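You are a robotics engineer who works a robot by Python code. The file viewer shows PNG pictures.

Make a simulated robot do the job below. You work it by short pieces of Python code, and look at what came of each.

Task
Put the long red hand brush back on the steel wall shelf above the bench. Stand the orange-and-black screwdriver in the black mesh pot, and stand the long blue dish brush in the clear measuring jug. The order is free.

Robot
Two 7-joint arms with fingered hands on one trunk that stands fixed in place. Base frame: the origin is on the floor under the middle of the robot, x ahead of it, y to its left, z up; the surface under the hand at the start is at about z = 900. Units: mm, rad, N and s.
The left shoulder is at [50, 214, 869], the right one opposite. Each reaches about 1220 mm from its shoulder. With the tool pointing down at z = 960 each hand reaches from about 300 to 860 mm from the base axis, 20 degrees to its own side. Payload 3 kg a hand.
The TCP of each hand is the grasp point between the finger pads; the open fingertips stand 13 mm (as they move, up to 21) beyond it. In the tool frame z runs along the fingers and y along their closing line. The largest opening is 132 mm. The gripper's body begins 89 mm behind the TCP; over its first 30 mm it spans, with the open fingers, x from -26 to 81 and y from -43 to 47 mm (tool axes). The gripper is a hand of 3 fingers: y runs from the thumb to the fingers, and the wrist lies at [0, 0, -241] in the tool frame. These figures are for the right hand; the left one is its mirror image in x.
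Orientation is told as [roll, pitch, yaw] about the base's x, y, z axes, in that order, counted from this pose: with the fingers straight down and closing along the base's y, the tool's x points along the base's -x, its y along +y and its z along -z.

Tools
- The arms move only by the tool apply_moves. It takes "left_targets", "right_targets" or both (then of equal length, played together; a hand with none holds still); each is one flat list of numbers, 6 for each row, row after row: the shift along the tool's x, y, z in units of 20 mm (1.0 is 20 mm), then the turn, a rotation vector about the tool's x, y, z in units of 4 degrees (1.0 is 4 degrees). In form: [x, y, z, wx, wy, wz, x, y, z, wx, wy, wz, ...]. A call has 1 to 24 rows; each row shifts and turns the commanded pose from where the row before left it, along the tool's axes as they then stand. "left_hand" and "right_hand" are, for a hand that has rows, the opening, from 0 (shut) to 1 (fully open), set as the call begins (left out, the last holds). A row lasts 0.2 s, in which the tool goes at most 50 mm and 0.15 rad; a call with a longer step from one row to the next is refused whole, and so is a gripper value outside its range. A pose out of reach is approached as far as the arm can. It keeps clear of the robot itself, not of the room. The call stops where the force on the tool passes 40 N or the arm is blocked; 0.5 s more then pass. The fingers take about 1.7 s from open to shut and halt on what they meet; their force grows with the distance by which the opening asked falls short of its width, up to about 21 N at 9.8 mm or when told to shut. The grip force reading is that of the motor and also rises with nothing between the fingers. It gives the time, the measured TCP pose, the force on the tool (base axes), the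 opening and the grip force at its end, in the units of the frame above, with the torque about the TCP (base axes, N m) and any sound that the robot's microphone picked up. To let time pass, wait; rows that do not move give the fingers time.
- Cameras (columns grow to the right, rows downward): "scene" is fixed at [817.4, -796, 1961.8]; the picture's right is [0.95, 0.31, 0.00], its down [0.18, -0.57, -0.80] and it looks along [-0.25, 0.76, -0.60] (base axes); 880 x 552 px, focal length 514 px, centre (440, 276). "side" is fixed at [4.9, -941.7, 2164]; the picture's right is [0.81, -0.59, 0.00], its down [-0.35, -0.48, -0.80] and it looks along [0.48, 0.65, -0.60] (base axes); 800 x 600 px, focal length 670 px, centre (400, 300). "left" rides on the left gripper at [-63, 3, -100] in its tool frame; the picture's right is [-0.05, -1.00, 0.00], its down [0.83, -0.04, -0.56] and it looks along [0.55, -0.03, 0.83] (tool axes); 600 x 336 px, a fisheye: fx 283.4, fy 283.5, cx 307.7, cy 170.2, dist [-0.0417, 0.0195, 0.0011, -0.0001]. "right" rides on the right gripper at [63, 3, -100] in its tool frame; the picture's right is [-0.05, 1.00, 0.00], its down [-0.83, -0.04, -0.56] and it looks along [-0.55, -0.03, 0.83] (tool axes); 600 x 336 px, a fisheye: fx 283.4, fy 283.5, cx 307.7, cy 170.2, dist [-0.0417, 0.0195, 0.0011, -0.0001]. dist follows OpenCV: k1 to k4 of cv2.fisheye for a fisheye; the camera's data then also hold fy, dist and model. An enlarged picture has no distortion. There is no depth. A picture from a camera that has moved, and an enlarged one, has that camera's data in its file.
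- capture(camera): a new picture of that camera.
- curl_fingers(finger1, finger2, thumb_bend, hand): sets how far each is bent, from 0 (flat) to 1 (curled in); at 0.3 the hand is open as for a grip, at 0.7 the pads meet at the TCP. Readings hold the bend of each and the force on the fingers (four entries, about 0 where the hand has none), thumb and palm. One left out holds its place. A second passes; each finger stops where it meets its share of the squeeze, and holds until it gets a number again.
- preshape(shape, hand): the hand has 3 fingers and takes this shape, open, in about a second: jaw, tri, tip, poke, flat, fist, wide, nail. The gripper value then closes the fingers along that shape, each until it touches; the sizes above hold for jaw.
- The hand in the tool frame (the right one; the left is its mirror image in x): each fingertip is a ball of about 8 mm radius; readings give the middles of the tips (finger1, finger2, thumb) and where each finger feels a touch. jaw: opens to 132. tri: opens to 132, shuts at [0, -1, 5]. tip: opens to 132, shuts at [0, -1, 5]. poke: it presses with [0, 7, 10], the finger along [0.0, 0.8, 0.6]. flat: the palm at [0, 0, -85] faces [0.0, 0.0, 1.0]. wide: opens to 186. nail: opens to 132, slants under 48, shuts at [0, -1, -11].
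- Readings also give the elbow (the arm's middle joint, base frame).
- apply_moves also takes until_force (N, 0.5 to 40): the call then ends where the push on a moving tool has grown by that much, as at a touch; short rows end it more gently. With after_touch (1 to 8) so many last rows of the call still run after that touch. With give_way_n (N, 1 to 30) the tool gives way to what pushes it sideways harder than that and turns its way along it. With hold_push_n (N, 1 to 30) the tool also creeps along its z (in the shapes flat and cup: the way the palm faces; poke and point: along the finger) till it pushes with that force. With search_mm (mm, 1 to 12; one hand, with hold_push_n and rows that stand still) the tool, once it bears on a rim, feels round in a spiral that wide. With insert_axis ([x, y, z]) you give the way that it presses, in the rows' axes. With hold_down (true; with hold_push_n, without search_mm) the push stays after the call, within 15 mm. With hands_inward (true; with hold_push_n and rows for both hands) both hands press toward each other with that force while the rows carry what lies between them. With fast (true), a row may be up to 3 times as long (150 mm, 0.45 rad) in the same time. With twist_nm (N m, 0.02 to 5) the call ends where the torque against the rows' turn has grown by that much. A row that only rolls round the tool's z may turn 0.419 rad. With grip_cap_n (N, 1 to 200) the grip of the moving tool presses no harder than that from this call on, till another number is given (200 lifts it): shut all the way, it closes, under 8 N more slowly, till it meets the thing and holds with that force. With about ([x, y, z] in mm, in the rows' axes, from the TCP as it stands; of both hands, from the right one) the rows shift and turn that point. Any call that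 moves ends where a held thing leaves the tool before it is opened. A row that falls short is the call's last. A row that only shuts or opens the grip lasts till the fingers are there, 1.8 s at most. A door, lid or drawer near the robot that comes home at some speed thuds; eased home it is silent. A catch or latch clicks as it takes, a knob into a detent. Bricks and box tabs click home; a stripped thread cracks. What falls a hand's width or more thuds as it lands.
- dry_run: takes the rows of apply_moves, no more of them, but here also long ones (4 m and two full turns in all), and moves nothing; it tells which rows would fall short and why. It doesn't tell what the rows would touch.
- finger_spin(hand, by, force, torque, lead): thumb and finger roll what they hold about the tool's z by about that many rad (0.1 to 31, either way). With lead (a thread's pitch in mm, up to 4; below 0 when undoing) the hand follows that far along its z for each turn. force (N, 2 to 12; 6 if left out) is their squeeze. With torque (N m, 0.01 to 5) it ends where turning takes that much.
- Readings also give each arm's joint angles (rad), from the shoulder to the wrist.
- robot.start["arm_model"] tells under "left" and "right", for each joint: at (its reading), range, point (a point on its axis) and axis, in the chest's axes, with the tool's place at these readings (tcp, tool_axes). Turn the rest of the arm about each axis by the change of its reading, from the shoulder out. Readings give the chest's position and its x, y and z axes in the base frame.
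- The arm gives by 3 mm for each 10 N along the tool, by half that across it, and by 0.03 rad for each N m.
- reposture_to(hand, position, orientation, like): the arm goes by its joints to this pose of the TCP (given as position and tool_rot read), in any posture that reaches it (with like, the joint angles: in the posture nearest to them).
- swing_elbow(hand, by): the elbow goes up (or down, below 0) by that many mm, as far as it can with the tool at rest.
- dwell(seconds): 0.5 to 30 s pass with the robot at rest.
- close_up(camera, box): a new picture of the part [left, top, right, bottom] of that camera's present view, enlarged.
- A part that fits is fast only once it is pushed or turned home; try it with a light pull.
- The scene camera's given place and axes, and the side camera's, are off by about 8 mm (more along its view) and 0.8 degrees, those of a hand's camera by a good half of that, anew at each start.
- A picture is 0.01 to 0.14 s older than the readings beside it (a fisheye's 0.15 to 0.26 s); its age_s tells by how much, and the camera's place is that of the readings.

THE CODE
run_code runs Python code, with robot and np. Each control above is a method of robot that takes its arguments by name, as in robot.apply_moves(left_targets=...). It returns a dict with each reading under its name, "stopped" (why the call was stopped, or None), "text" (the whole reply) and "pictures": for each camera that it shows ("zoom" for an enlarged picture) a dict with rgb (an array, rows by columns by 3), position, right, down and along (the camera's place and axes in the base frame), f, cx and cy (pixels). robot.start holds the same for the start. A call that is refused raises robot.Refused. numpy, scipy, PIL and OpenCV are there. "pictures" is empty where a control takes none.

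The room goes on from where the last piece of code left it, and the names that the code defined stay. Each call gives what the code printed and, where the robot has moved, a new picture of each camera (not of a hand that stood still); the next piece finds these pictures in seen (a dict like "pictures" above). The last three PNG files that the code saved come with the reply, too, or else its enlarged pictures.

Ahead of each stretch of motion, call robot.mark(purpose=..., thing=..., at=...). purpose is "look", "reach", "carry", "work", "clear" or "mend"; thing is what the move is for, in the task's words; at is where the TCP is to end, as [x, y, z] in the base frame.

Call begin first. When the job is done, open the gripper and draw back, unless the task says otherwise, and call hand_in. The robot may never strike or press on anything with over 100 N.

Request:
begin()

```text
The code runs in /workdir/runs/start0.
t: 0.0
left_position: [558.8, 214.6, 1158.4]
left_tool_rot: [0.001, -0.001, -0.002]
left_force: [0.1, -0.3, -0.2]
left_torque: [0.01, 0.03, 0.0]
left_gripper_width: 131.8
left_gripper_force: 0.1
left_shape: jaw
left_bend: [0.3, 0.3, 0.3]
left_finger forces: [0.0, 0.1, 0.0, 0.1, 0.0, 0.0]
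left_fingertips: [[-12.5, 74.1, 5.3], [12.3, 73.7, 5.1], [0.3, -74.8, 3.2]]
left_joint angles: [0.031, 0.103, -0.019, 0.269, 0.037, 0.586, 1.557]
left_elbow: [308.8, 209.4, 1467.8]
right_position: [557.4, -214.4, 1159.7]
right_tool_rot: [0.001, -0.001, 0.0]
right_force: [0.1, 0.0, -0.2]
right_torque: [0.03, 0.03, 0.02]
right_gripper_width: 132.2
right_gripper_force: 0.1
right_shape: jaw
right_bend: [0.3, 0.3, 0.3]
right_finger forces: [0.0, 0.0, 0.0, 0.1, 0.1, 0.0]
right_fingertips: [[12.2, 74.7, 4.5], [-12.3, 74.1, 5.7], [-0.6, -75.8, 3.9]]
right_joint angles: [0.002, 0.103, -0.002, 0.269, 0.002, 0.586, -1.573]
right_elbow: [310.5, -213.6, 1468.6]
chest position: [-0.5, -0.4, 953.8]
chest axes: [[1.0, 0.0, 0.0], [0.0, 1.0, 0.0], [0.0, 0.0, 1.0]]
at 0 s; pictures: scene, right, left, side
```

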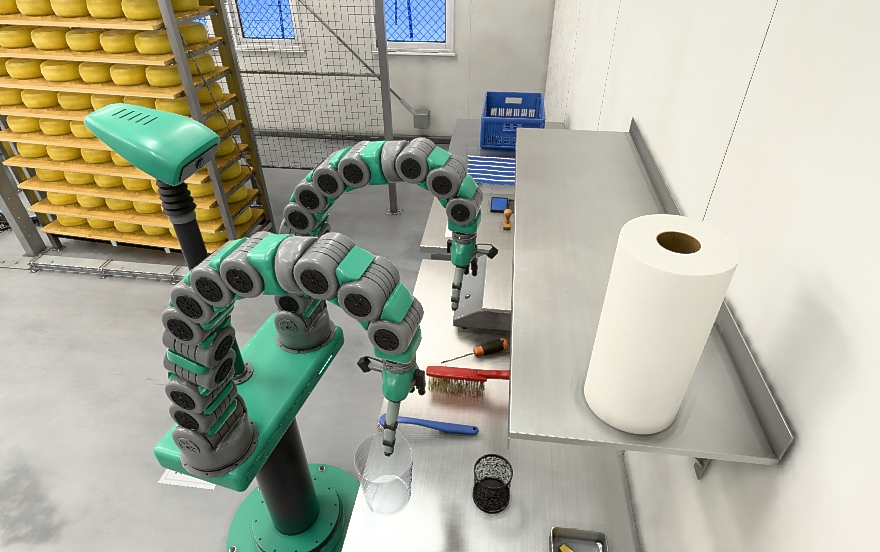

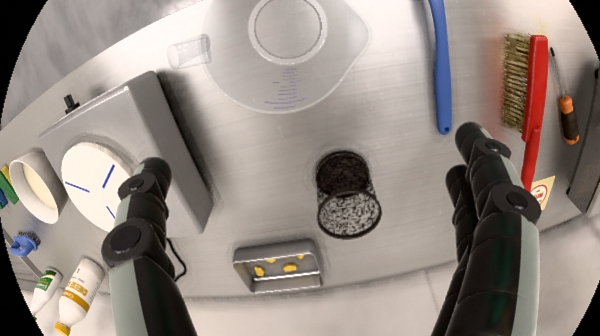

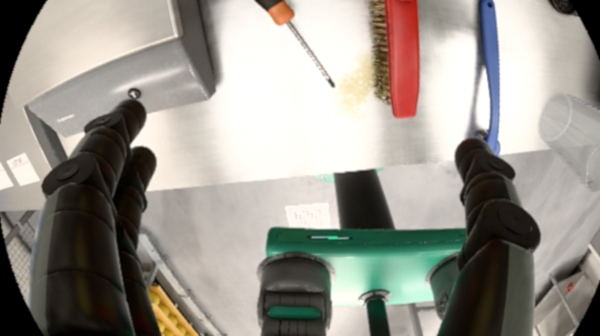

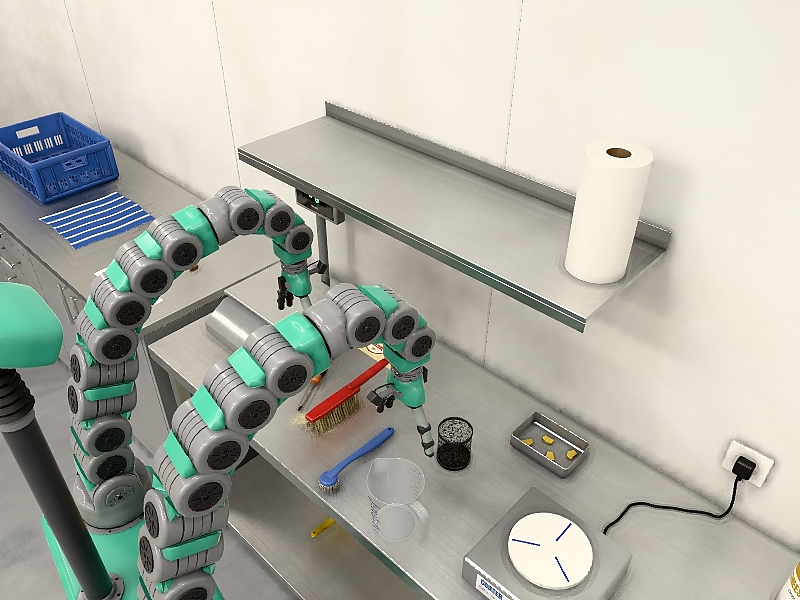

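```python
import numpy as np, json
from PIL import Image
st=robot.start
print(st.keys())
for k,v in st['pictures'].items():
    print(k,{a:(b if a!='rgb' else b.shape) for a,b in v.items()})
print(st['arm_model'])
Z={}
def zoom(cam,box,name):
    r=robot.close_up(camera=cam,box=box)
    p=r['pictures']['zoom']; Z[name]=p
    Image.fromarray(p['rgb']).save(name+'.png')
    print(name,{a:(b if a!='rgb' else b.shape) for a,b in p.items()})
    return p
zoom('scene',[400,320,540,420],'s1')
zoom('scene',[340,400,530,530],'s2')
zoom('side',[280,330,440,450],'d1')
```

```text
dict_keys(['stopped', 'text', 't', 'left_position', 'left_tool_rot', 'left_force', 'left_torque', 'left_gripper_width', 'left_gripper_force', 'left_shape', 'left_bend', 'left_finger forces', 'left_fingertips', 'left_joint angles', 'left_elbow', 'right_position', 'right_tool_rot', 'right_force', 'right_torque', 'right_gripper_width', 'right_gripper_force', 'right_shape', 'right_bend', 'right_finger forces', 'right_fingertips', 'right_joint angles', 'right_elbow', 'chest position', 'chest axes', 'pictures', 'arm_model'])
scene {'position': array([ 817.4, -796. , 1961.8]), 'right': array([0.9516, 0.3073, 0.    ]), 'down': array([ 0.1838, -0.5693, -0.8013]), 'along': array([-0.2462,  0.7626, -0.5982]), 'f': 514.2, 'cx': 440.0, 'cy': 276.0, 'age_s': 0.013, 'rgb': (552, 880, 3)}
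right {'position': array([ 496.1, -211.3, 1259.9]), 'right': array([5.300e-02, 9.985e-01, 4.000e-04]), 'down': array([ 0.8305, -0.0443,  0.5552]), 'along': array([ 0.5544, -0.0291, -0.8318]), 'f': 283.4, 'cx': 307.7, 'cy': 170.2, 'fy': 283.5, 'dist': array([-0.0417,  0.0195,  0.0011, -0.0001]), 'model': 'fisheye', 'age_s': 0.183, 'rgb': (336, 600, 3)}
left {'position': array([ 621.9,  216.3, 1260.6]), 'right': array([ 5.330e-02, -9.986e-01, -7.000e-04]), 'down': array([-0.8298, -0.0447,  0.5563]), 'along': array([-0.5555, -0.029 , -0.831 ]), 'f': 283.4, 'cx': 307.7, 'cy': 170.2, 'fy': 283.5, 'dist': array([-0.0417,  0.0195,  0.0011, -0.0001]), 'model': 'fisheye', 'age_s': 0.204, 'rgb': (336, 600, 3)}
side {'position': array([   4.9, -941.7, 2164. ]), 'right': array([ 0.8059, -0.5921,  0.    ]), 'down': array([-0.3527, -0.4801, -0.8032]), 'along': array([ 0.4756,  0.6473, -0.5957]), 'f': 670.3, 'cx': 400.0, 'cy': 300.0, 'age_s': 0.025, 'rgb': (600, 800, 3)}
{'left': {'at': [0.03159, 0.10297, -0.01902, 0.26878, 0.03665, 0.58591, 1.55753], 'range': [[-2.46091, 2.46091], [-0.41888, 0.64577], [-0.62832, 0.62832], [-0.29671, 0.64577], [-2.86234, 2.86234], [-0.68068, 0.68068], [-3.00197, 3.00197]], 'point': [[50.0, 213.8, -85.0], [73.3, 214.5, 149.5], [119.4, 214.5, 293.9], [308.7, 210.4, 512.9], [383.1, 211.4, 526.9], [559.1, 213.7, 446.5], [559.1, 213.7, 386.5]], 'axis': [[0.0, 0.0, 1.0], [-0.0948, 2.9985, 0.0], [-1.9044, -0.0602, 0.608], [-0.0802, 3.9966, 0.1444], [-0.9825, -0.013, -0.1857], [-0.0398, 2.9997, 0.0004], [0.0001, -0.0001, 1.0]], 'slides': [False, False, False, False, False, False, False], 'tcp': [559.1, 213.8, 205.2], 'tool_axes': [[-1.0, 0.0001, 0.0001], [0.0001, 1.0, 0.0001], [-0.0001, 0.0001, -1.0]]}, 'right': {'at': [0.00209, 0.10297, -0.00122, 0.26896, 0.00244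, 0.58573, -1.57167], 'range': [[-2.46091, 2.46091], [-0.41888, 0.64577], [-0.62832, 0.62832], [-0.29671, 0.64577], [-2.86234, 2.86234], [-0.68068, 0.68068], [-3.00197, 3.00197]], 'point': [[50.0, -213.7, -85.0], [73.3, -213.8, 149.5], [119.4, -213.8, 293.9], [308.6, -213.5, 513.0], [383.0, -213.6, 527.0], [559.0, -213.8, 446.5], [559.0, -213.8, 386.5]], 'axis': [[0.0, 0.0, -1.0], [0.0065, 3.0, 0.0], [1.9053, -0.0041, -0.6082], [0.0056, 4.0, -0.0097], [0.9827, -0.0009, 0.1851], [0.0028, 3.0, -0.0001], [-0.0002, 0.0, -1.0]], 'slides': [False, False, False, False, False, False, False], 'tcp': [559.0, -213.8, 205.2], 'tool_axes': [[-1.0, 0.0, 0.0002], [0.0, 1.0, 0.0], [-0.0002, 0.0, -1.0]]}}
s1 {'position': array([ 817.4, -796. , 1961.8]), 'right': array([0.9516, 0.3073, 0.    ]), 'down': array([ 0.1838, -0.5693, -0.8013]), 'along': array([-0.2462,  0.7626, -0.5982]), 'f': 2838.5, 'cx': 274.4, 'cy': -242.9, 'age_s': 0.013, 'rgb': (552, 880, 3)}
s2 {'position': array([ 817.4, -796. , 1961.8]), 'right': array([0.9516, 0.3073, 0.    ]), 'down': array([ 0.1838, -0.5693, -0.8013]), 'along': array([-0.2462,  0.7626, -0.5982]), 'f': 2183.5, 'cx': 461.2, 'cy': -526.5, 'age_s': 0.013, 'rgb': (552, 880, 3)}
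d1 {'position': array([   4.9, -941.7, 2164. ]), 'right': array([ 0.8059, -0.5921,  0.    ]), 'down': array([-0.3527, -0.4801, -0.8032]), 'along': array([ 0.4756,  0.6473, -0.5957]), 'f': 3351.6, 'cx': 600.0, 'cy': -150.0, 'age_s': 0.025, 'rgb': (600, 800, 3)}
at 0 s; pictures: s1.png, s2.png, d1.png
```

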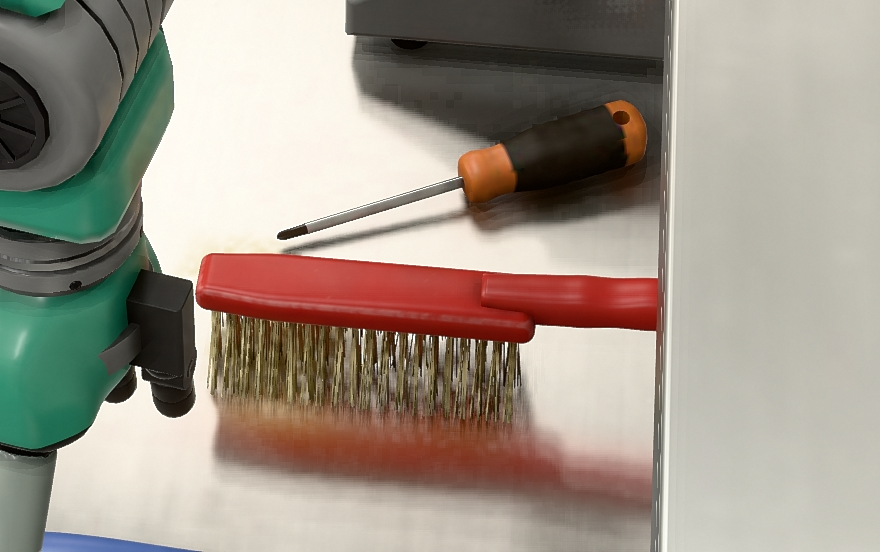

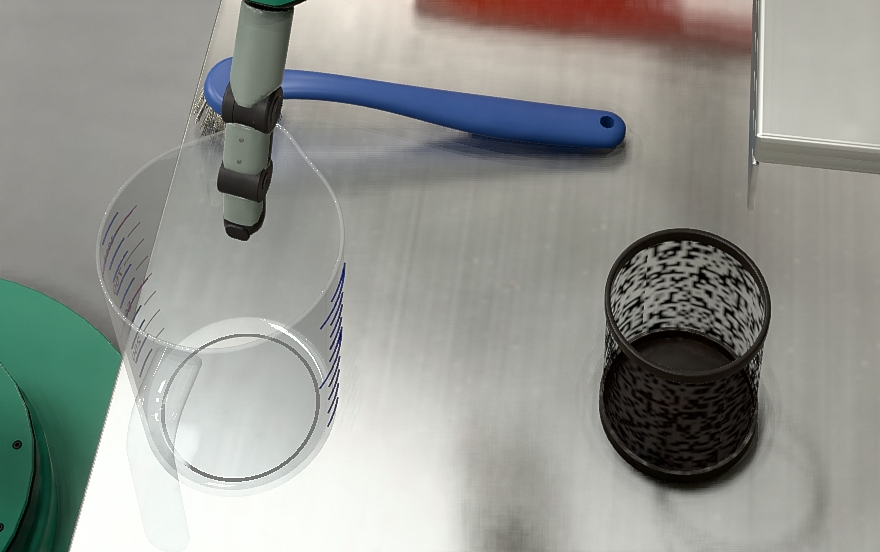

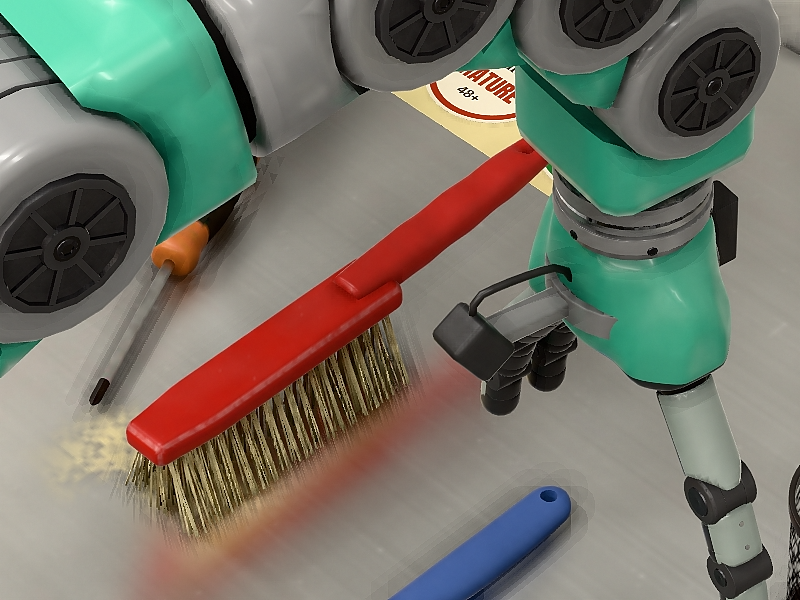

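```python
zoom('side',[300,400,490,550],'d2')
zoom('side',[220,80,460,260],'d3')
zoom('side',[480,130,700,350],'d4')
```

```text
d2 {'position': array([   4.9, -941.7, 2164. ]), 'right': array([ 0.8059, -0.5921,  0.    ]), 'down': array([-0.3527, -0.4801, -0.8032]), 'along': array([ 0.4756,  0.6473, -0.5957]), 'f': 2681.3, 'cx': 420.0, 'cy': -400.0, 'age_s': 0.025, 'rgb': (600, 800, 3)}
d3 {'position': array([   4.9, -941.7, 2164. ]), 'right': array([ 0.8059, -0.5921,  0.    ]), 'down': array([-0.3527, -0.4801, -0.8032]), 'along': array([ 0.4756,  0.6473, -0.5957]), 'f': 2234.4, 'cx': 600.0, 'cy': 733.3, 'age_s': 0.025, 'rgb': (600, 800, 3)}
d4 {'position': array([   4.9, -941.7, 2164. ]), 'right': array([ 0.8059, -0.5921,  0.    ]), 'down': array([-0.3527, -0.4801, -0.8032]), 'along': array([ 0.4756,  0.6473, -0.5957]), 'f': 1828.2, 'cx': -118.2, 'cy': 463.6, 'age_s': 0.025, 'rgb': (600, 800, 3)}
at 0 s; pictures: d2.png, d3.png, d4.png
```

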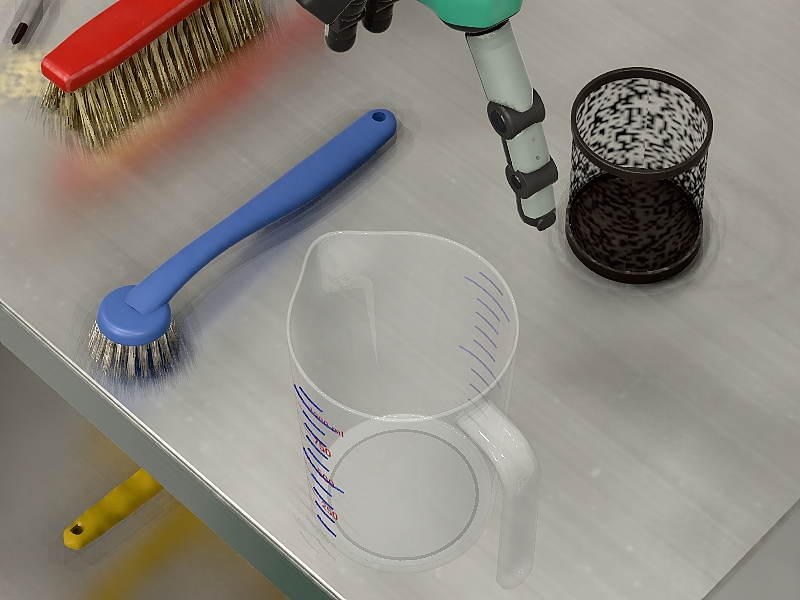

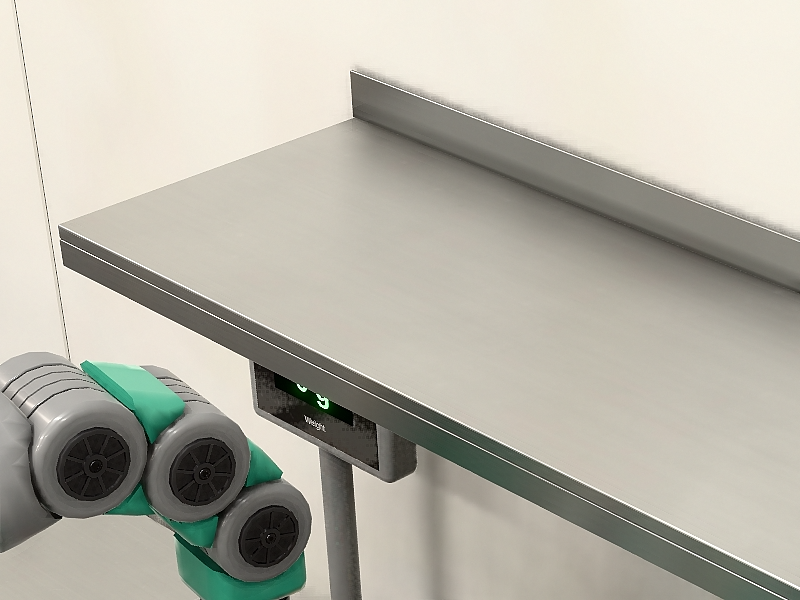

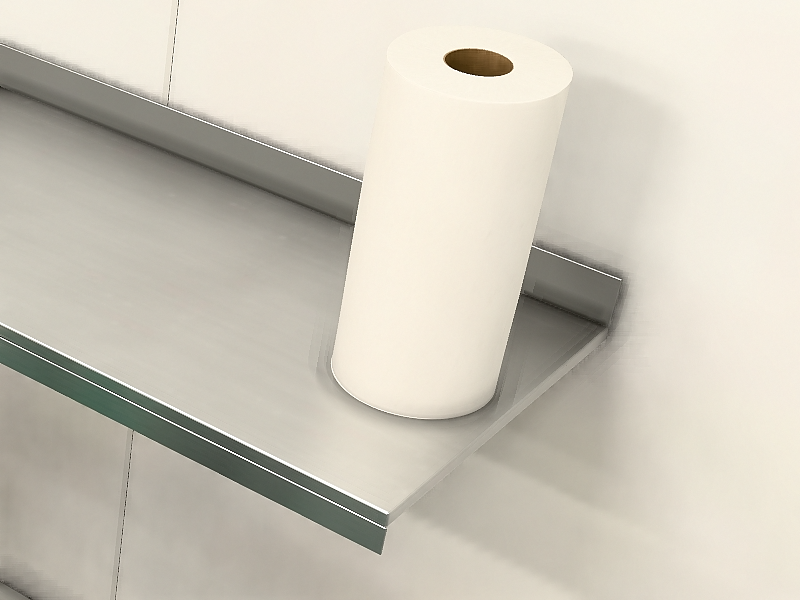

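```python
zoom('right',[400,0,600,220],'r1')
zoom('right',[190,0,420,250],'r2')
zoom('left',[230,0,560,190],'l1')
```

```text
r1 {'position': array([ 496.1, -211.3, 1259.9]), 'right': array([5.300e-02, 9.985e-01, 4.000e-04]), 'down': array([ 0.8305, -0.0443,  0.5552]), 'along': array([ 0.5544, -0.0291, -0.8318]), 'f': 244.9, 'cx': 74.7, 'cy': 525.0, 'age_s': 0.183, 'rgb': (600, 600, 3)}
r2 {'position': array([ 496.1, -211.3, 1259.9]), 'right': array([5.300e-02, 9.985e-01, 4.000e-04]), 'down': array([ 0.8305, -0.0443,  0.5552]), 'along': array([ 0.5544, -0.0291, -0.8318]), 'f': 562.8, 'cx': 307.7, 'cy': 424.6, 'age_s': 0.183, 'rgb': (600, 600, 3)}
l1 {'position': array([ 621.9,  216.3, 1260.6]), 'right': array([ 5.330e-02, -9.986e-01, -7.000e-04]), 'down': array([-0.8298, -0.0447,  0.5563]), 'along': array([-0.5555, -0.029 , -0.831 ]), 'f': 309.1, 'cx': 101.4, 'cy': 452.2, 'age_s': 0.204, 'rgb': (600, 600, 3)}
at 0 s; pictures: r1.png, r2.png, l1.png
```

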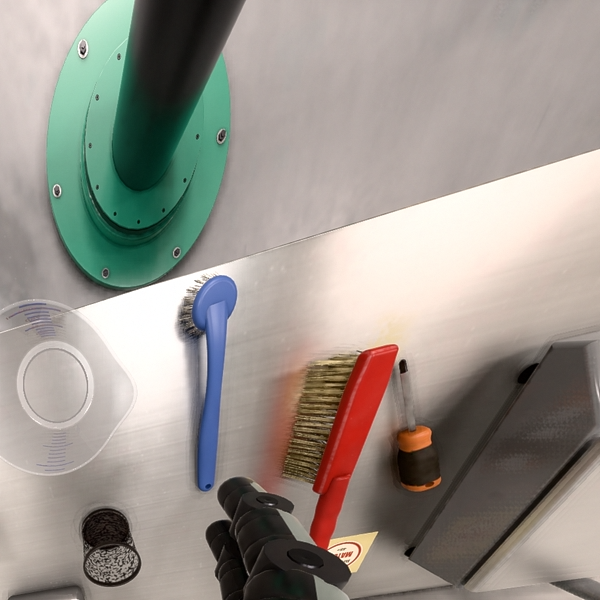

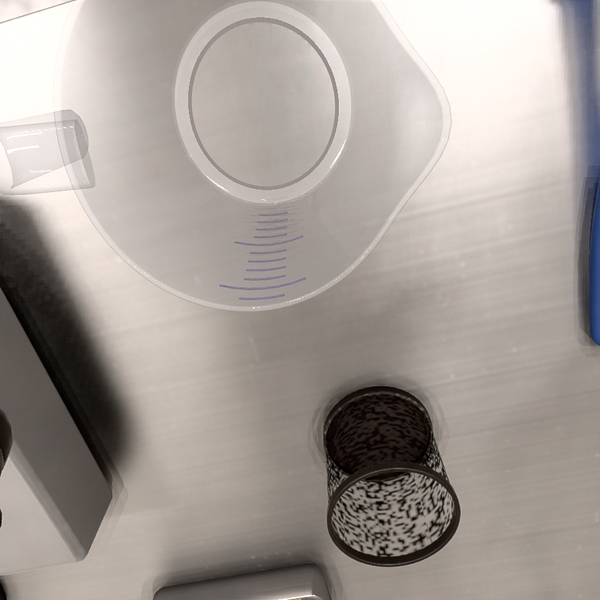

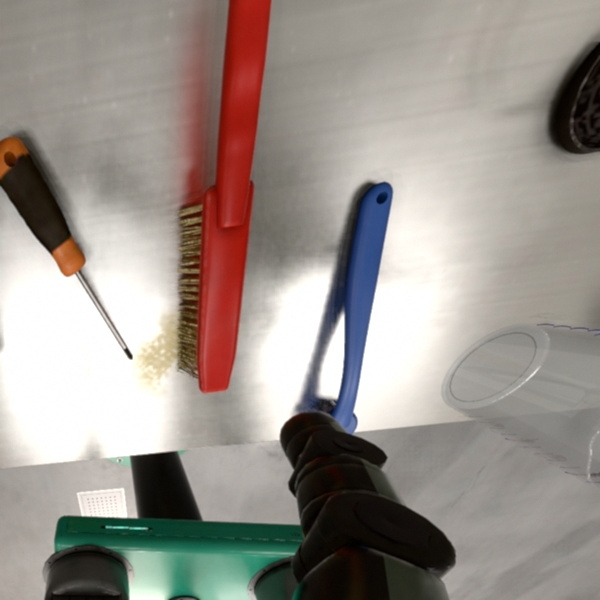

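```python
import cv2
from scipy.spatial.transform import Rotation as Rot
np.set_printoptions(precision=1,suppress=True,linewidth=150)
for k,v in st['pictures'].items(): Z[k+'0']=v
def ray(p,u,v):
    if isinstance(p,str): p=Z[p]
    if p.get('model')=='fisheye':
        K=np.array([[p['f'],0,p['cx']],[0,p['fy'],p['cy']],[0,0,1.]])
        xd=(u-p['cx'])/p['f']; yd=(v-p['cy'])/p['fy']; td=np.hypot(xd,yd); t=td
        k=p['dist']
        for _ in range(20): t=td/(1+k[0]*t**2+k[1]*t**4+k[2]*t**6+k[3]*t**8)
        d=np.array([xd/td*np.sin(t),yd/td*np.sin(t),np.cos(t)])
    else:
        d=np.array([(u-p['cx'])/p['f'],(v-p['cy'])/p['f'],1.])
    D=d[0]*p['right']+d[1]*p['down']+d[2]*p['along']
    return np.array(p['position'],float),D/np.linalg.norm(D)
def proj(p,X):
    if isinstance(p,str): p=Z[p]
    d=np.array(X,float)-p['position']
    x,y,z=d@p['right'],d@p['down'],d@p['along']
    if p.get('model')=='fisheye':
        r=np.hypot(x,y); t=np.arctan2(r,z); k=p['dist']
        td=t*(1+k[0]*t**2+k[1]*t**4+k[2]*t**6+k[3]*t**8)
        return np.array([p['cx']+p['f']*td*x/r,p['cy']+p['fy']*td*y/r])
    return np.array([p['cx']+p['f']*x/z,p['cy']+p['f']*y/z])
def tri(*obs):
    A=np.zeros((3,3));b=np.zeros(3);R=[ray(*o) for o in obs]
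    for o,d in R:
        M=np.eye(3)-np.outer(d,d);A+=M;b+=M@o
    X=np.linalg.solve(A,b)
    return X,np.array([np.linalg.norm(np.cross(X-o,d)) for o,d in R])
def onz(p,u,v,z):
    o,d=ray(p,u,v); return o+d*(z-o[2])/d[2]
print('sd tip',tri(('s1',279,236),('d1',94,403),('l1',131,358),('r1',402,361)))
print('sd tip hand',tri(('l1',131,358),('r1',402,361)))
print('sd neck',tri(('s1',462,182),('d1',167,267),('l1',77,272)))
print('sd hole',tri(('s1',621,117),('l1',10,159)))
print('blue hole',tri(('s2',607,122),('d2',379,117),('l1',382,198),('r1',207,486)))
print('blue hole hand',tri(('l1',382,198),('r1',207,486)))
print('blue hole fixed',tri(('s2',607,122),('d2',379,117)))
print('blue head',tri(('d2',133,311),('r1',217,300)))
print('red step',tri(('s1',484,283),('d1',345,279),('l1',232,225)))
print('red front',tri(('s1',205,268),('d1',146,437),('l1',215,390),('r1',381,348)))
print('pot top',tri(('s2',688,305),('d2',642,123),('r2',394,514)))
print('pot top fixed',tri(('s2',688,305),('d2',642,123)))
print('pot bot',tri(('s2',679,410),('d2',635,228),('r2',379,434)))
print('jug bot',tri(('s2',240,407),('d2',405,494),('r2',264,103)))
print('jug spout',tri(('s2',272,122),('d2',320,234),('r2',451,118)))
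print('shelf FR',tri(('scene0',509,434),('d4',388,514)))
print('shelf FL',tri(('scene0',517,128),('d3',59,226)))
print('shelf BL',tri(('scene0',632,118),('d3',351,70)))
print('shelf BR',tri(('scene0',794,436),('d4',622,279)))
print('roll top',tri(('scene0',678,242),('d4',479,62)))
```

```text
sd tip (array([513.4, 177.1, 908.5]), array([12.2, 11. ,  3.6,  3. ]))
sd tip hand (array([516.8, 177.5, 909.2]), array([0.6, 0.6]))
sd neck (array([592.8, 239.4, 911.1]), array([11.6, 10.9,  6.1]))
sd hole (array([667. , 289.3, 923.5]), array([9., 9.]))
blue hole (array([661.1, -20. , 921.1]), array([10.3, 10.4,  6.9,  1.3]))
blue hole hand (array([665.7, -20.2, 919.6]), array([2.7, 2.7]))
blue hole fixed (array([656.9, -19.7, 920.7]), array([9.5, 9.5]))
blue head (array([452. , -68. , 945.5]), array([4.8, 4.8]))
red step (array([632.9, 119.4, 973. ]), array([12.2, 11.1,  6.8]))
red front (array([500.6,  94. , 961.6]), array([ 8.8, 11.3,  4.2,  1.7]))
pot top (array([ 734.7, -171.8, 1002.4]), array([8.9, 7.8, 1.6]))
pot top fixed (array([ 734.4, -171.6, 1000.9]), array([8.3, 8.3]))
pot bot (array([ 736.4, -172. ,  911.2]), array([10. ,  8.2,  3.2]))
jug bot (array([ 519.2, -236.7,  904.4]), array([9.5, 9.2, 0.4]))
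jug spout (array([ 516.7, -165.3, 1049.5]), array([10.1,  9.9,  0.8]))
shelf FR (array([ 780.5, -417.7, 1464.7]), array([6.5, 6.5]))
shelf FL (array([ 602.9,  550.1, 1465.6]), array([11.9, 11.9]))
shelf BL (array([ 888.9,  600.1, 1507.4]), array([12.1, 12.1]))
shelf BR (array([1068.2, -365. , 1508.3]), array([3.3, 3.3]))
roll top (array([ 908.6, -324.6, 1695. ]), array([5.2, 5.2]))
at 0 s; pictures: none, as the robot has not moved
```

```python
def tool2base(pos,rpy):
    R0=np.diag([-1.,1,-1])
    return Rot.from_euler('xyz',rpy).as_matrix()@R0
for h in ['left','right']:
    R=tool2base(st[h+'_position'],st[h+'_tool_rot'])
    for t in st[h+'_fingertips']:
        X=np.array(st[h+'_position'])+R@np.array(t)
        print(h,X,proj('scene0',X),proj('side0',X),proj(h+'0',X))
zoom('scene',[400,235,545,327],'s3')
zoom('side',[240,230,373,330],'d5')
zoom('right',[430,0,600,200],'r3')
```

```text
left [ 571.5  288.7 1153.2] [477.2 270.5] [290.7 308.6] [147.6 125. ]
left [ 546.7  288.3 1153.4] [468.2 268.8] [281.9 312.2] [158.4 169.3]
left [ 558.4  139.8 1155.1] [456.8 302.9] [316.7 341.1] [455.9 165.1]
right [ 545.2 -139.7 1155.3] [411.9 385. ] [380.8 414.2] [469.7 125.4]
right [ 569.7 -140.3 1154.1] [423.2 388.5] [390.7 409.6] [457.2 168.7]
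right [ 558.  -290.2 1155.7] [389.6 447.2] [431.3 457.5] [153.6 164.2]
s3 {'position': array([ 817.4, -796. , 1961.8]), 'right': array([1. , 0.3, 0. ]), 'down': array([ 0.2, -0.6, -0.8]), 'along': array([-0.2,  0.8, -0.6]), 'f': 3085.3, 'cx': 245.0, 'cy': 246.0, 'age_s': 0.013, 'rgb': (552, 880, 3)}
d5 {'position': array([   4.9, -941.7, 2164. ]), 'right': array([ 0.8, -0.6,  0. ]), 'down': array([-0.4, -0.5, -0.8]), 'along': array([ 0.5,  0.6, -0.6]), 'f': 4021.9, 'cx': 961.0, 'cy': 420.0, 'age_s': 0.025, 'rgb': (600, 800, 3)}
r3 {'position': array([ 496.1, -211.3, 1259.9]), 'right': array([0.1, 1. , 0. ]), 'down': array([ 0.8, -0. ,  0.6]), 'along': array([ 0.6, -0. , -0.8]), 'f': 258.0, 'cx': 46.4, 'cy': 553.3, 'age_s': 0.183, 'rgb': (600, 600, 3)}
at 0 s; pictures: s3.png, d5.png, r3.png
```

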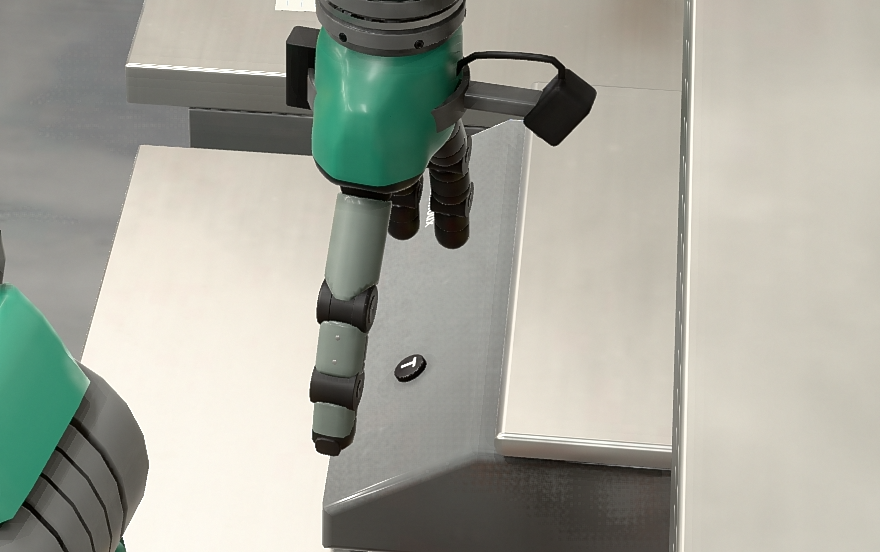

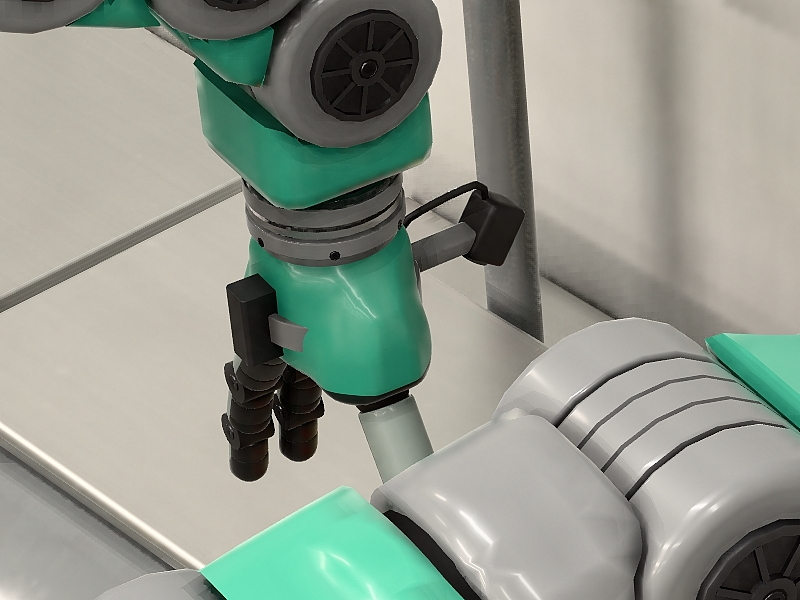

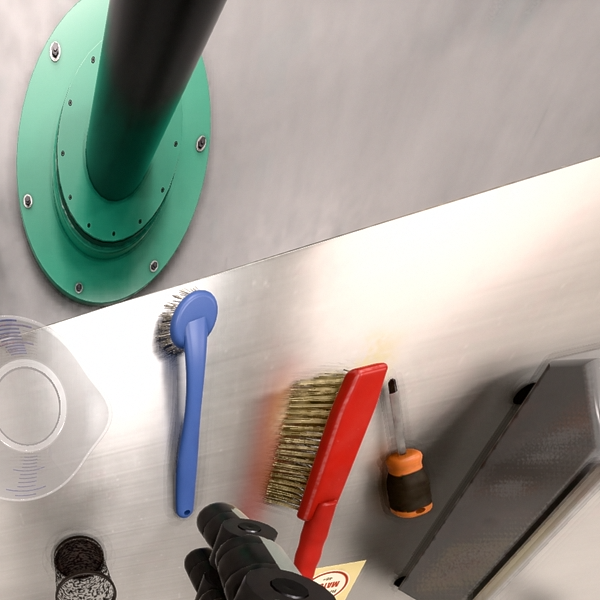

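```python
from scipy.optimize import least_squares
np.set_printoptions(precision=2,suppress=True,linewidth=150)
camof=lambda n:{'s':'scene','d':'side','l':'left','r':'right'}[n[0]] if not n.endswith('0') else n[:-1]
known={'lf1':([571.5,288.7,1153.2],[('s3',452,231),('d5',298,442)]),
'lf2':([546.7,288.3,1153.4],[('s3',403,222),('d5',249,462)]),
'lt':([558.4,139.8,1155.1],[('s3',333,433)]),
'rf1':([545.2,-139.7,1155.3],[('d1',501,397),('s1',117,385)]),
'rf2':([569.7,-140.3,1154.1],[('d1',546,373),('s1',173,397)]),
'rt':([558,-290.2,1155.7],[('d2',538,212),('s2',243,219)])}
pts={'sdtip':[('s1',279,236),('d1',94,403),('l1',131,358),('r1',402,361)],
'sdneck':[('s1',462,182),('d1',167,267),('l1',77,272)],
'sdhole':[('s1',621,117),('l1',10,159)],
'bhole':[('s2',607,122),('d2',379,117),('l1',382,198),('r1',207,486)],
'bhead':[('d2',133,311),('r1',217,300)],
'pottop':[('s2',688,305),('d2',642,123),('r2',394,514)],
'jugbot':[('s2',240,407),('d2',405,494),('r2',264,103)],
'spout':[('s2',272,122),('d2',320,234),('r2',451,118)],
'FR':[('scene0',509,434),('d4',388,514)],
'FL':[('scene0',517,128),('d3',59,226)],
'BL':[('scene0',632,118),('d3',351,70)],
'BR':[('scene0',794,436),('d4',622,279)],
'roll':[('scene0',678,242),('d4',479,62)],
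}
cams=['scene','side','left','right']
def corr(p,c):
    q=dict(p); R=Rot.from_rotvec(c[3:]).as_matrix()
    q['position']=np.array(p['position'])+c[:3]
    for k in ['right','down','along']: q[k]=R@p[k]
    return q
def res(x):
    C={c:x[6*i:6*i+6] for i,c in enumerate(cams)}
    r=[]
    for c in cams:
        s=(5,0.008) if c in('scene','side') else (3,0.005)
        r+=list(C[c][:3]/s[0])+list(C[c][3:]/s[1])
    def e(X,o,s):
        oo,d=ray(corr(Z[o[0]],C[camof(o[0])]),o[1],o[2]); return list(np.cross(X-oo,d)/s)
    for k,(X,obs) in known.items():
        for o in obs: r+=e(np.array(X),o,1.5)
    for i,(k,obs) in enumerate(pts.items()):
        for o in obs: r+=e(x[24+3*i:27+3*i],o,1.0 if not o[0].endswith('0') else 2.5)
    return np.array(r)
x0=np.concatenate([np.zeros(24)]+[tri(*o)[0] for o in pts.values()])
sol=least_squares(res,x0,x_scale='jac')
CC={c:sol.x[6*i:6*i+6] for i,c in enumerate(cams)}
for c in cams: print(c,CC[c][:3],np.degrees(CC[c][3:]))
Zr=dict(Z)
for n in Zr: Z[n]=corr(Zr[n],CC[camof(n)])
for k,o in pts.items(): print(k,*tri(*o))
for k,(X,obs) in known.items(): print(k,[proj(o[0],X)-o[1:] for o in obs])
```

```text
scene [-1.24 -0.12  4.85] [ 0.17  0.22 -0.48]
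side [-3.59 -0.64 -3.64] [-0.39 -0.19  0.08]
left [-6.78 -1.11 -5.21] [ 0.01  0.33 -0.12]
right [-1.56 -0.49 -2.14] [-0.03  0.24  0.33]
sdtip [510.37 176.51 907.44] [0.24 0.55 0.95 0.52]
sdneck [590.45 238.29 910.14] [0.76 0.62 0.33]
sdhole [663.85 288.01 932.92] [0.83 0.83]
bhole [657.73 -19.75 917.85] [0.35 1.27 0.84 0.71]
bhead [449.91 -70.95 937.47] [0.04 0.04]
pottop [ 734.78 -170.46  997.13] [0.61 0.33 0.94]
jugbot [ 517.36 -237.25  903.  ] [0.17 0.75 0.85]
spout [ 515.17 -165.19 1047.48] [0.58 0.77 0.56]
FR [ 780.21 -416.34 1461.9 ] [0.88 0.88]
FL [ 607.01  564.53 1458.29] [0.18 0.18]
BL [ 897.07  617.32 1499.2 ] [1.11 1.11]
BR [1072.73 -362.01 1503.24] [0.9 0.9]
roll [ 910.81 -321.41 1692.77] [0.31 0.31]
lf1 [array([2.75, 1.68]), array([1.37, 0.59])]
lf2 [array([-2.26,  1.12]), array([-2.55,  1.89])]
lt [array([ 0.91, -4.05])]
rf1 [array([-3.96,  0.61]), array([-4.23, -3.59])]
rf2 [array([0.44, 2.26]), array([1.87, 3.05])]
rt [array([ 0.69, -0.45]), array([1.19, 0.63])]
at 0 s; pictures: none, as the robot has not moved
```

```python
def zoom(cam,box,name,save=True):
    r=robot.close_up(camera=cam,box=box)
    p=r['pictures']['zoom']; Zr[name]=p
    Z[name]=corr(p,CC[cam]) if cam in('scene','side') or not MOVED.get(cam) else p
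    if save: Image.fromarray(p['rgb']).save(name+'.png')
    return Z[name]
MOVED={}
zoom('left',[240,0,345,100],'l2')
zoom('left',[340,0,460,125],'l3')
zoom('right',[490,20,600,215],'r4')
for n in ['l2','l3','r4']: print(n,Z[n]['f'],Z[n]['cx'],Z[n]['cy'])
```

```text
l2 1301.8 384.6 929.8
l3 939.5 -91.2 751.8
r4 248.1 67.7 531.9
at 0 s; pictures: l2.png, l3.png, r4.png
```

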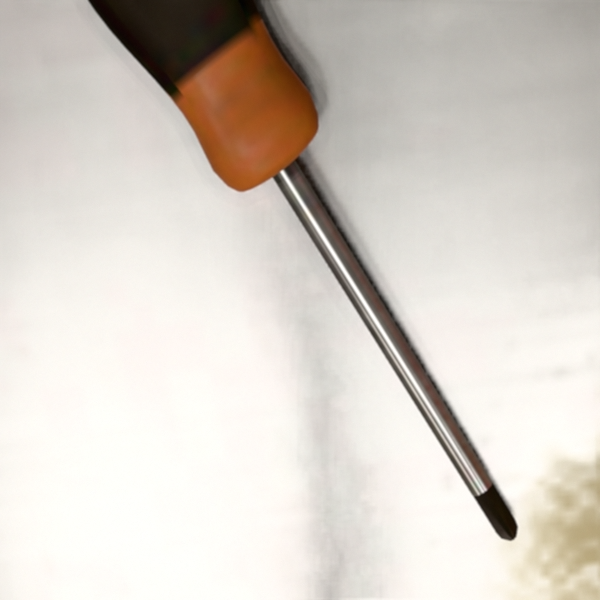

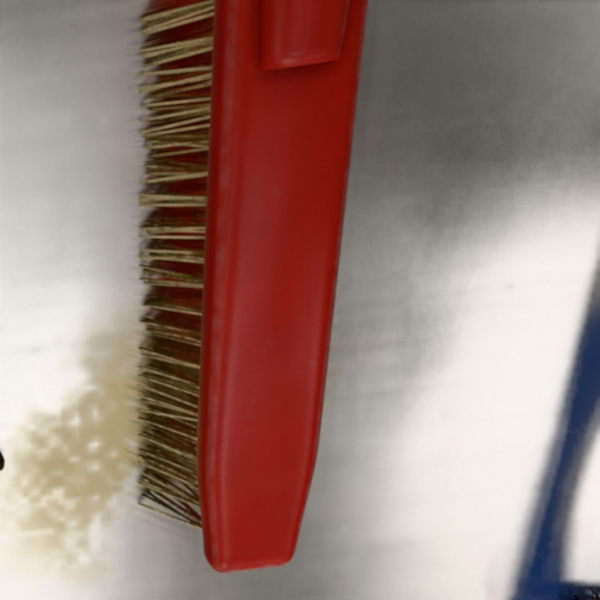

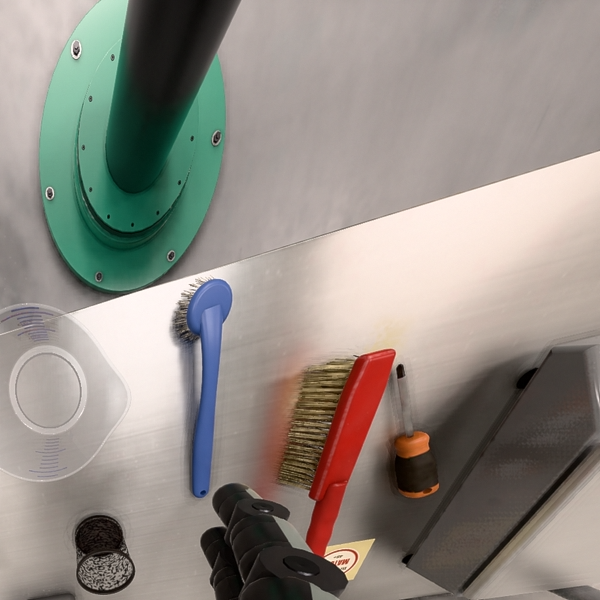

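```python
print('red front top L(+y)',*tri(('s1',208,255),('d1',128,424),('l3',220,568),('r1',397,346)))
print('red front top R(-y)',*tri(('s1',200,284),('d1',158,446),('l3',290,560),('r1',366,352)))
print('red step +y',*tri(('s1',483,273),('d1',338,274),('l3',263,68)))
print('red step -y',*tri(('s1',483,298),('d1',355,289),('l3',340,60)))
print('red head rear -y',*tri(('s1',531,322),('d1',400,286),('l1',254,183)))
print('red bristle near', onz('s1',212,398,900),onz('s1',512,422,900),onz('d1',195,540,900),onz('d1',412,388,900),onz('l3',140,505,900),onz('l1',180,210,900))
for z in (965,975,985): print('handle end',z,onz('d1',527,151,z),onz('d1',538,142,z), onz('s1',655,303,z), onz('l1',249,2,z))
print('handle pt',*tri(('d1',527,151),('right0',526,193)))
# screwdriver
for z in (916,):
    print('sd edges l1',[onz('l1',*q,z) for q in [(2,185),(28,153),(17,137),(60,268),(84,258)]])
    print('sd s1',[onz('s1',*q,z) for q in [(646,130),(590,145),(510,167)]])
print('sd neck',*tri(('l2',287,168),('s1',462,182),('d1',167,267)))
print('sd tip',*tri(('l2',511,540),('s1',277,237),('d1',93,405)))
def circ(n,ps,z):
    P=np.array([onz(n,*q,z)[:2] for q in ps]);A=np.c_[2*P,np.ones(len(P))];s=np.linalg.lstsq(A,(P**2).sum(1),rcond=None)[0]
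    return s[:2],np.sqrt(s[2]+s[:2]@s[:2])
print('pot rim outer',circ('s2',[(604,300),(771,310),(685,229),(692,382)],997),circ('d2',[(571,120),(714,127),(640,67),(645,181)],997),circ('r2',[(326,517),(461,510),(390,462),(396,567)],997))
print('pot rim inner',circ('r2',[(332,517),(454,510),(390,470),(396,560)],997))
print('jug rim',circ('s2',[(96,250),(345,225),(215,351),(150,162)],1048),circ('d2',[(287,325),(519,325),(400,420),(410,232)],1048),circ('r2',[(52,105),(255,311),(100,235),(370,255)],1048))
print('jug bottom',circ('r2',[(175,103),(353,103),(265,1),(265,204)],903))
print('blue',[onz('l1',*q,z) for q,z in [((384,182),912),((352,250),918),((385,250),918),((344,340),925),((365,340),925)]])
print('blue head',circ('d2',[(97,315),(170,315),(133,285),(135,340)],936),onz('s2',205,85,936))
print('scale', *tri(('s1',347,35),('left0',215,93)), onz('s1',660,62,905),*tri(('s3',410,366),('left0',134,94)))
print('scale corner', *tri(('s3',498,436),('left0',181,36)))
```

```text
red front top L(+y) [495.73 105.62 960.47] [1.21 0.89 0.69 0.84]
red front top R(-y) [499.39  83.03 960.65] [2.88 1.75 0.42 4.46]
red step +y [628.98 127.72 967.96] [1.53 1.23 0.79]
red step -y [631.25 111.06 969.62] [0.89 1.34 0.62]
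red head rear -y [655.48 108.   962.23] [0.6  1.11 0.89]
red bristle near [509.41  71.47 900.  ] [651.5  100.16 900.  ] [508.16  72.4  900.  ] [651.72  95.59 900.  ] [494.71 119.66 900.  ] [643.31 145.66 900.  ]
handle end 965 [763.88 150.68 965.  ] [772.77 153.1  965.  ] [708.96 135.17 965.  ] [733.06 137.18 965.  ]
handle end 975 [757.5  141.54 975.  ] [766.32 143.94 975.  ] [710.03 125.87 975.  ] [729.   139.87 975.  ]
handle end 985 [751.12 132.4  985.  ] [759.86 134.78 985.  ] [711.1  116.57 985.  ] [724.94 142.56 985.  ]
handle pt [766.6  163.9  954.13] [5.33 5.33]
sd edges l1 [array([650.79, 300.68, 916.  ]), array([671.54, 277.36, 916.  ]), array([680.3 , 285.23, 916.  ]), array([593.37, 253.64, 916.  ]), array([602.54, 231.15, 916.  ])]
sd s1 [array([675.24, 299.51, 916.  ]), array([649.42, 279.72, 916.  ]), array([613.15, 251.44, 916.  ])]
sd neck [590.62 237.38 910.9 ] [0.86 0.87 1.06]
sd tip [508.95 175.76 907.32] [1.38 0.79 0.79]
pot rim outer (array([ 733.93, -170.07]), np.float64(41.45302853223873)) (array([ 734.95, -170.71]), np.float64(42.281712029742295)) (array([ 739.3 , -170.11]), np.float64(43.09959175383678))
pot rim inner (array([ 738.83, -170.38]), np.float64(37.91910158206346))
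jug rim (array([ 517.3 , -235.98]), np.float64(59.149844382815175)) (array([ 516.85, -236.67]), np.float64(58.92392731357656)) (array([ 518.31, -236.78]), np.float64(60.3580615060328))
jug bottom (array([ 520.51, -237.16]), np.float64(48.88450672216297))
blue [array([669.57, -19.92, 912.  ]), array([621.33, -13.17, 918.  ]), array([622.88, -43.23, 918.  ]), array([544.7 , -39.56, 925.  ]), array([545.82, -61.25, 925.  ])]
blue head (array([450.32, -70.99]), np.float64(19.885489532669716)) [433.06 -76.81 936.  ]
scale [499.72 331.94 909.49] [1.91 1.91] [670.51 365.73 905.  ] [518.73 428.66 957.94] [0.83 0.83]
scale corner [ 588.5   330.65 1005.76] [0.33 0.33]
at 0 s; pictures: none, as the robot has not moved
```

```python
from PIL import ImageDraw
zoom('left',[110,0,290,130],'l4',False)
zoom('scene',[420,285,540,375],'s4',False)
def overlay(n,lines,out=None,col=(0,255,0)):
    im=Image.fromarray(Z[n]['rgb']).copy(); d=ImageDraw.Draw(im)
    for L in lines:
        q=[tuple(proj(n,X)) for X in L]
        if len(q)==1: d.ellipse([q[0][0]-3,q[0][1]-3,q[0][0]+3,q[0][1]+3],outline=col)
        else: d.line(q,fill=col)
    im.save((out or n+'_o')+'.png')
L=[[(499.7,331.9,909.5),(670.5,365.7,905)],[(588.5,330.65,1005.8)],[(509,175.8,907.3),(590.6,237.6,911),(675,299.5,916)]]
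overlay('l4',L);overlay('s4',L);overlay('r4',L)
```

```text
at 0 s; pictures: l4_o.png, s4_o.png, r4_o.png
```

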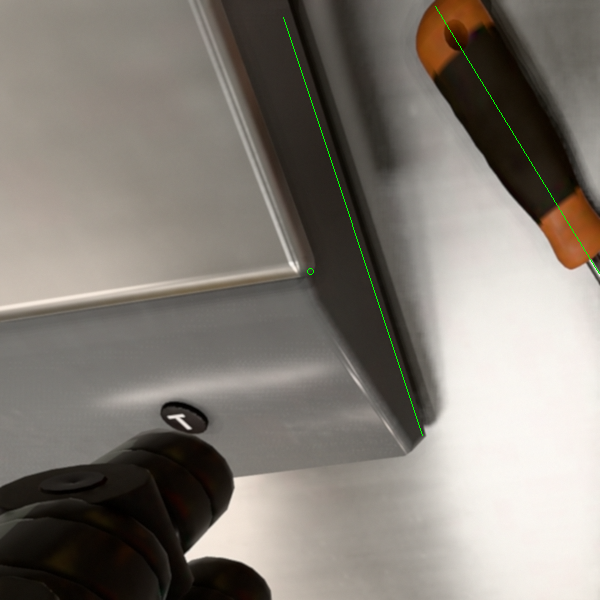

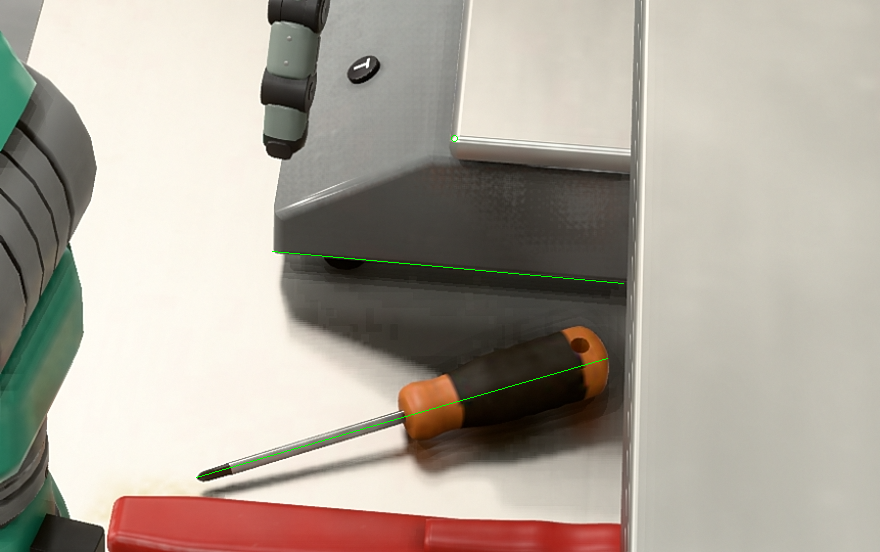

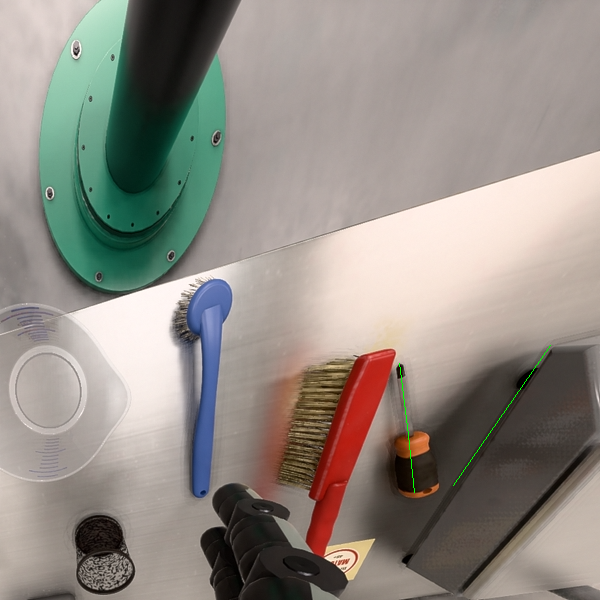

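```python
def lineX(n1,a,b,n2,q):
    o,d1=ray(n1,*a);_,d2=ray(n1,*b);nn=np.cross(d1,d2)
    o2,d=ray(n2,*q);return o2+d*((o-o2)@nn)/(d@nn)
print('bottom',lineX('l4',(426,432),(305,0),'s4',(275,252)),lineX('l4',(426,432),(305,0),'s4',(623,285)))
print('platform top',lineX('l4',(295,272),(190,0),'s4',(455,137)),lineX('l4',(295,272),(190,0),'s4',(630,148)))
print('corner',*tri(('l4',297,273),('s4',456,137)))
print('front top',*tri(('l4',405,452),('s4',276,215)))
print('r', *tri(('r4',552,347),('s4',275,252),('l4',425,434)))
am=st['arm_model']['right']
for p,a in zip(am['point'],am['axis']): print(p,a,np.linalg.norm(a))
print(st['chest position'])
help(robot.dry_run)
```

```text
bottom [502.25 328.48 912.99] [672.51 349.79 918.64]
platform top [ 587.26  338.81 1000.19] [ 668.72  352.12 1003.  ]
corner [ 587.67  337.83 1001.11] [0.27 0.27]
front top [499.39 334.53 932.55] [1.51 1.51]
r [501.27 329.82 911.84] [0.59 0.61 0.16]
[50.0, -213.7, -85.0] [0.0, 0.0, -1.0] 1.0
[73.3, -213.8, 149.5] [0.0065, 3.0, 0.0] 3.0000070416584026
[119.4, -213.8, 293.9] [1.9053, -0.0041, -0.6082] 2.0000230348673487
[308.6, -213.5, 513.0] [0.0056, 4.0, -0.0097] 4.000015681219263
[383.0, -213.6, 527.0] [0.9827, -0.0009, 0.1851] 0.99998105482054
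[559.0, -213.8, 446.5] [0.0028, 3.0, -0.0001] 3.000001308333048
[559.0, -213.8, 386.5] [-0.0002, 0.0, -1.0] 1.0000000199999999
[-0.5, -0.4, 953.8]
Help on function call in module __main__:

call(**given)
at 0 s; pictures: none, as the robot has not moved
```

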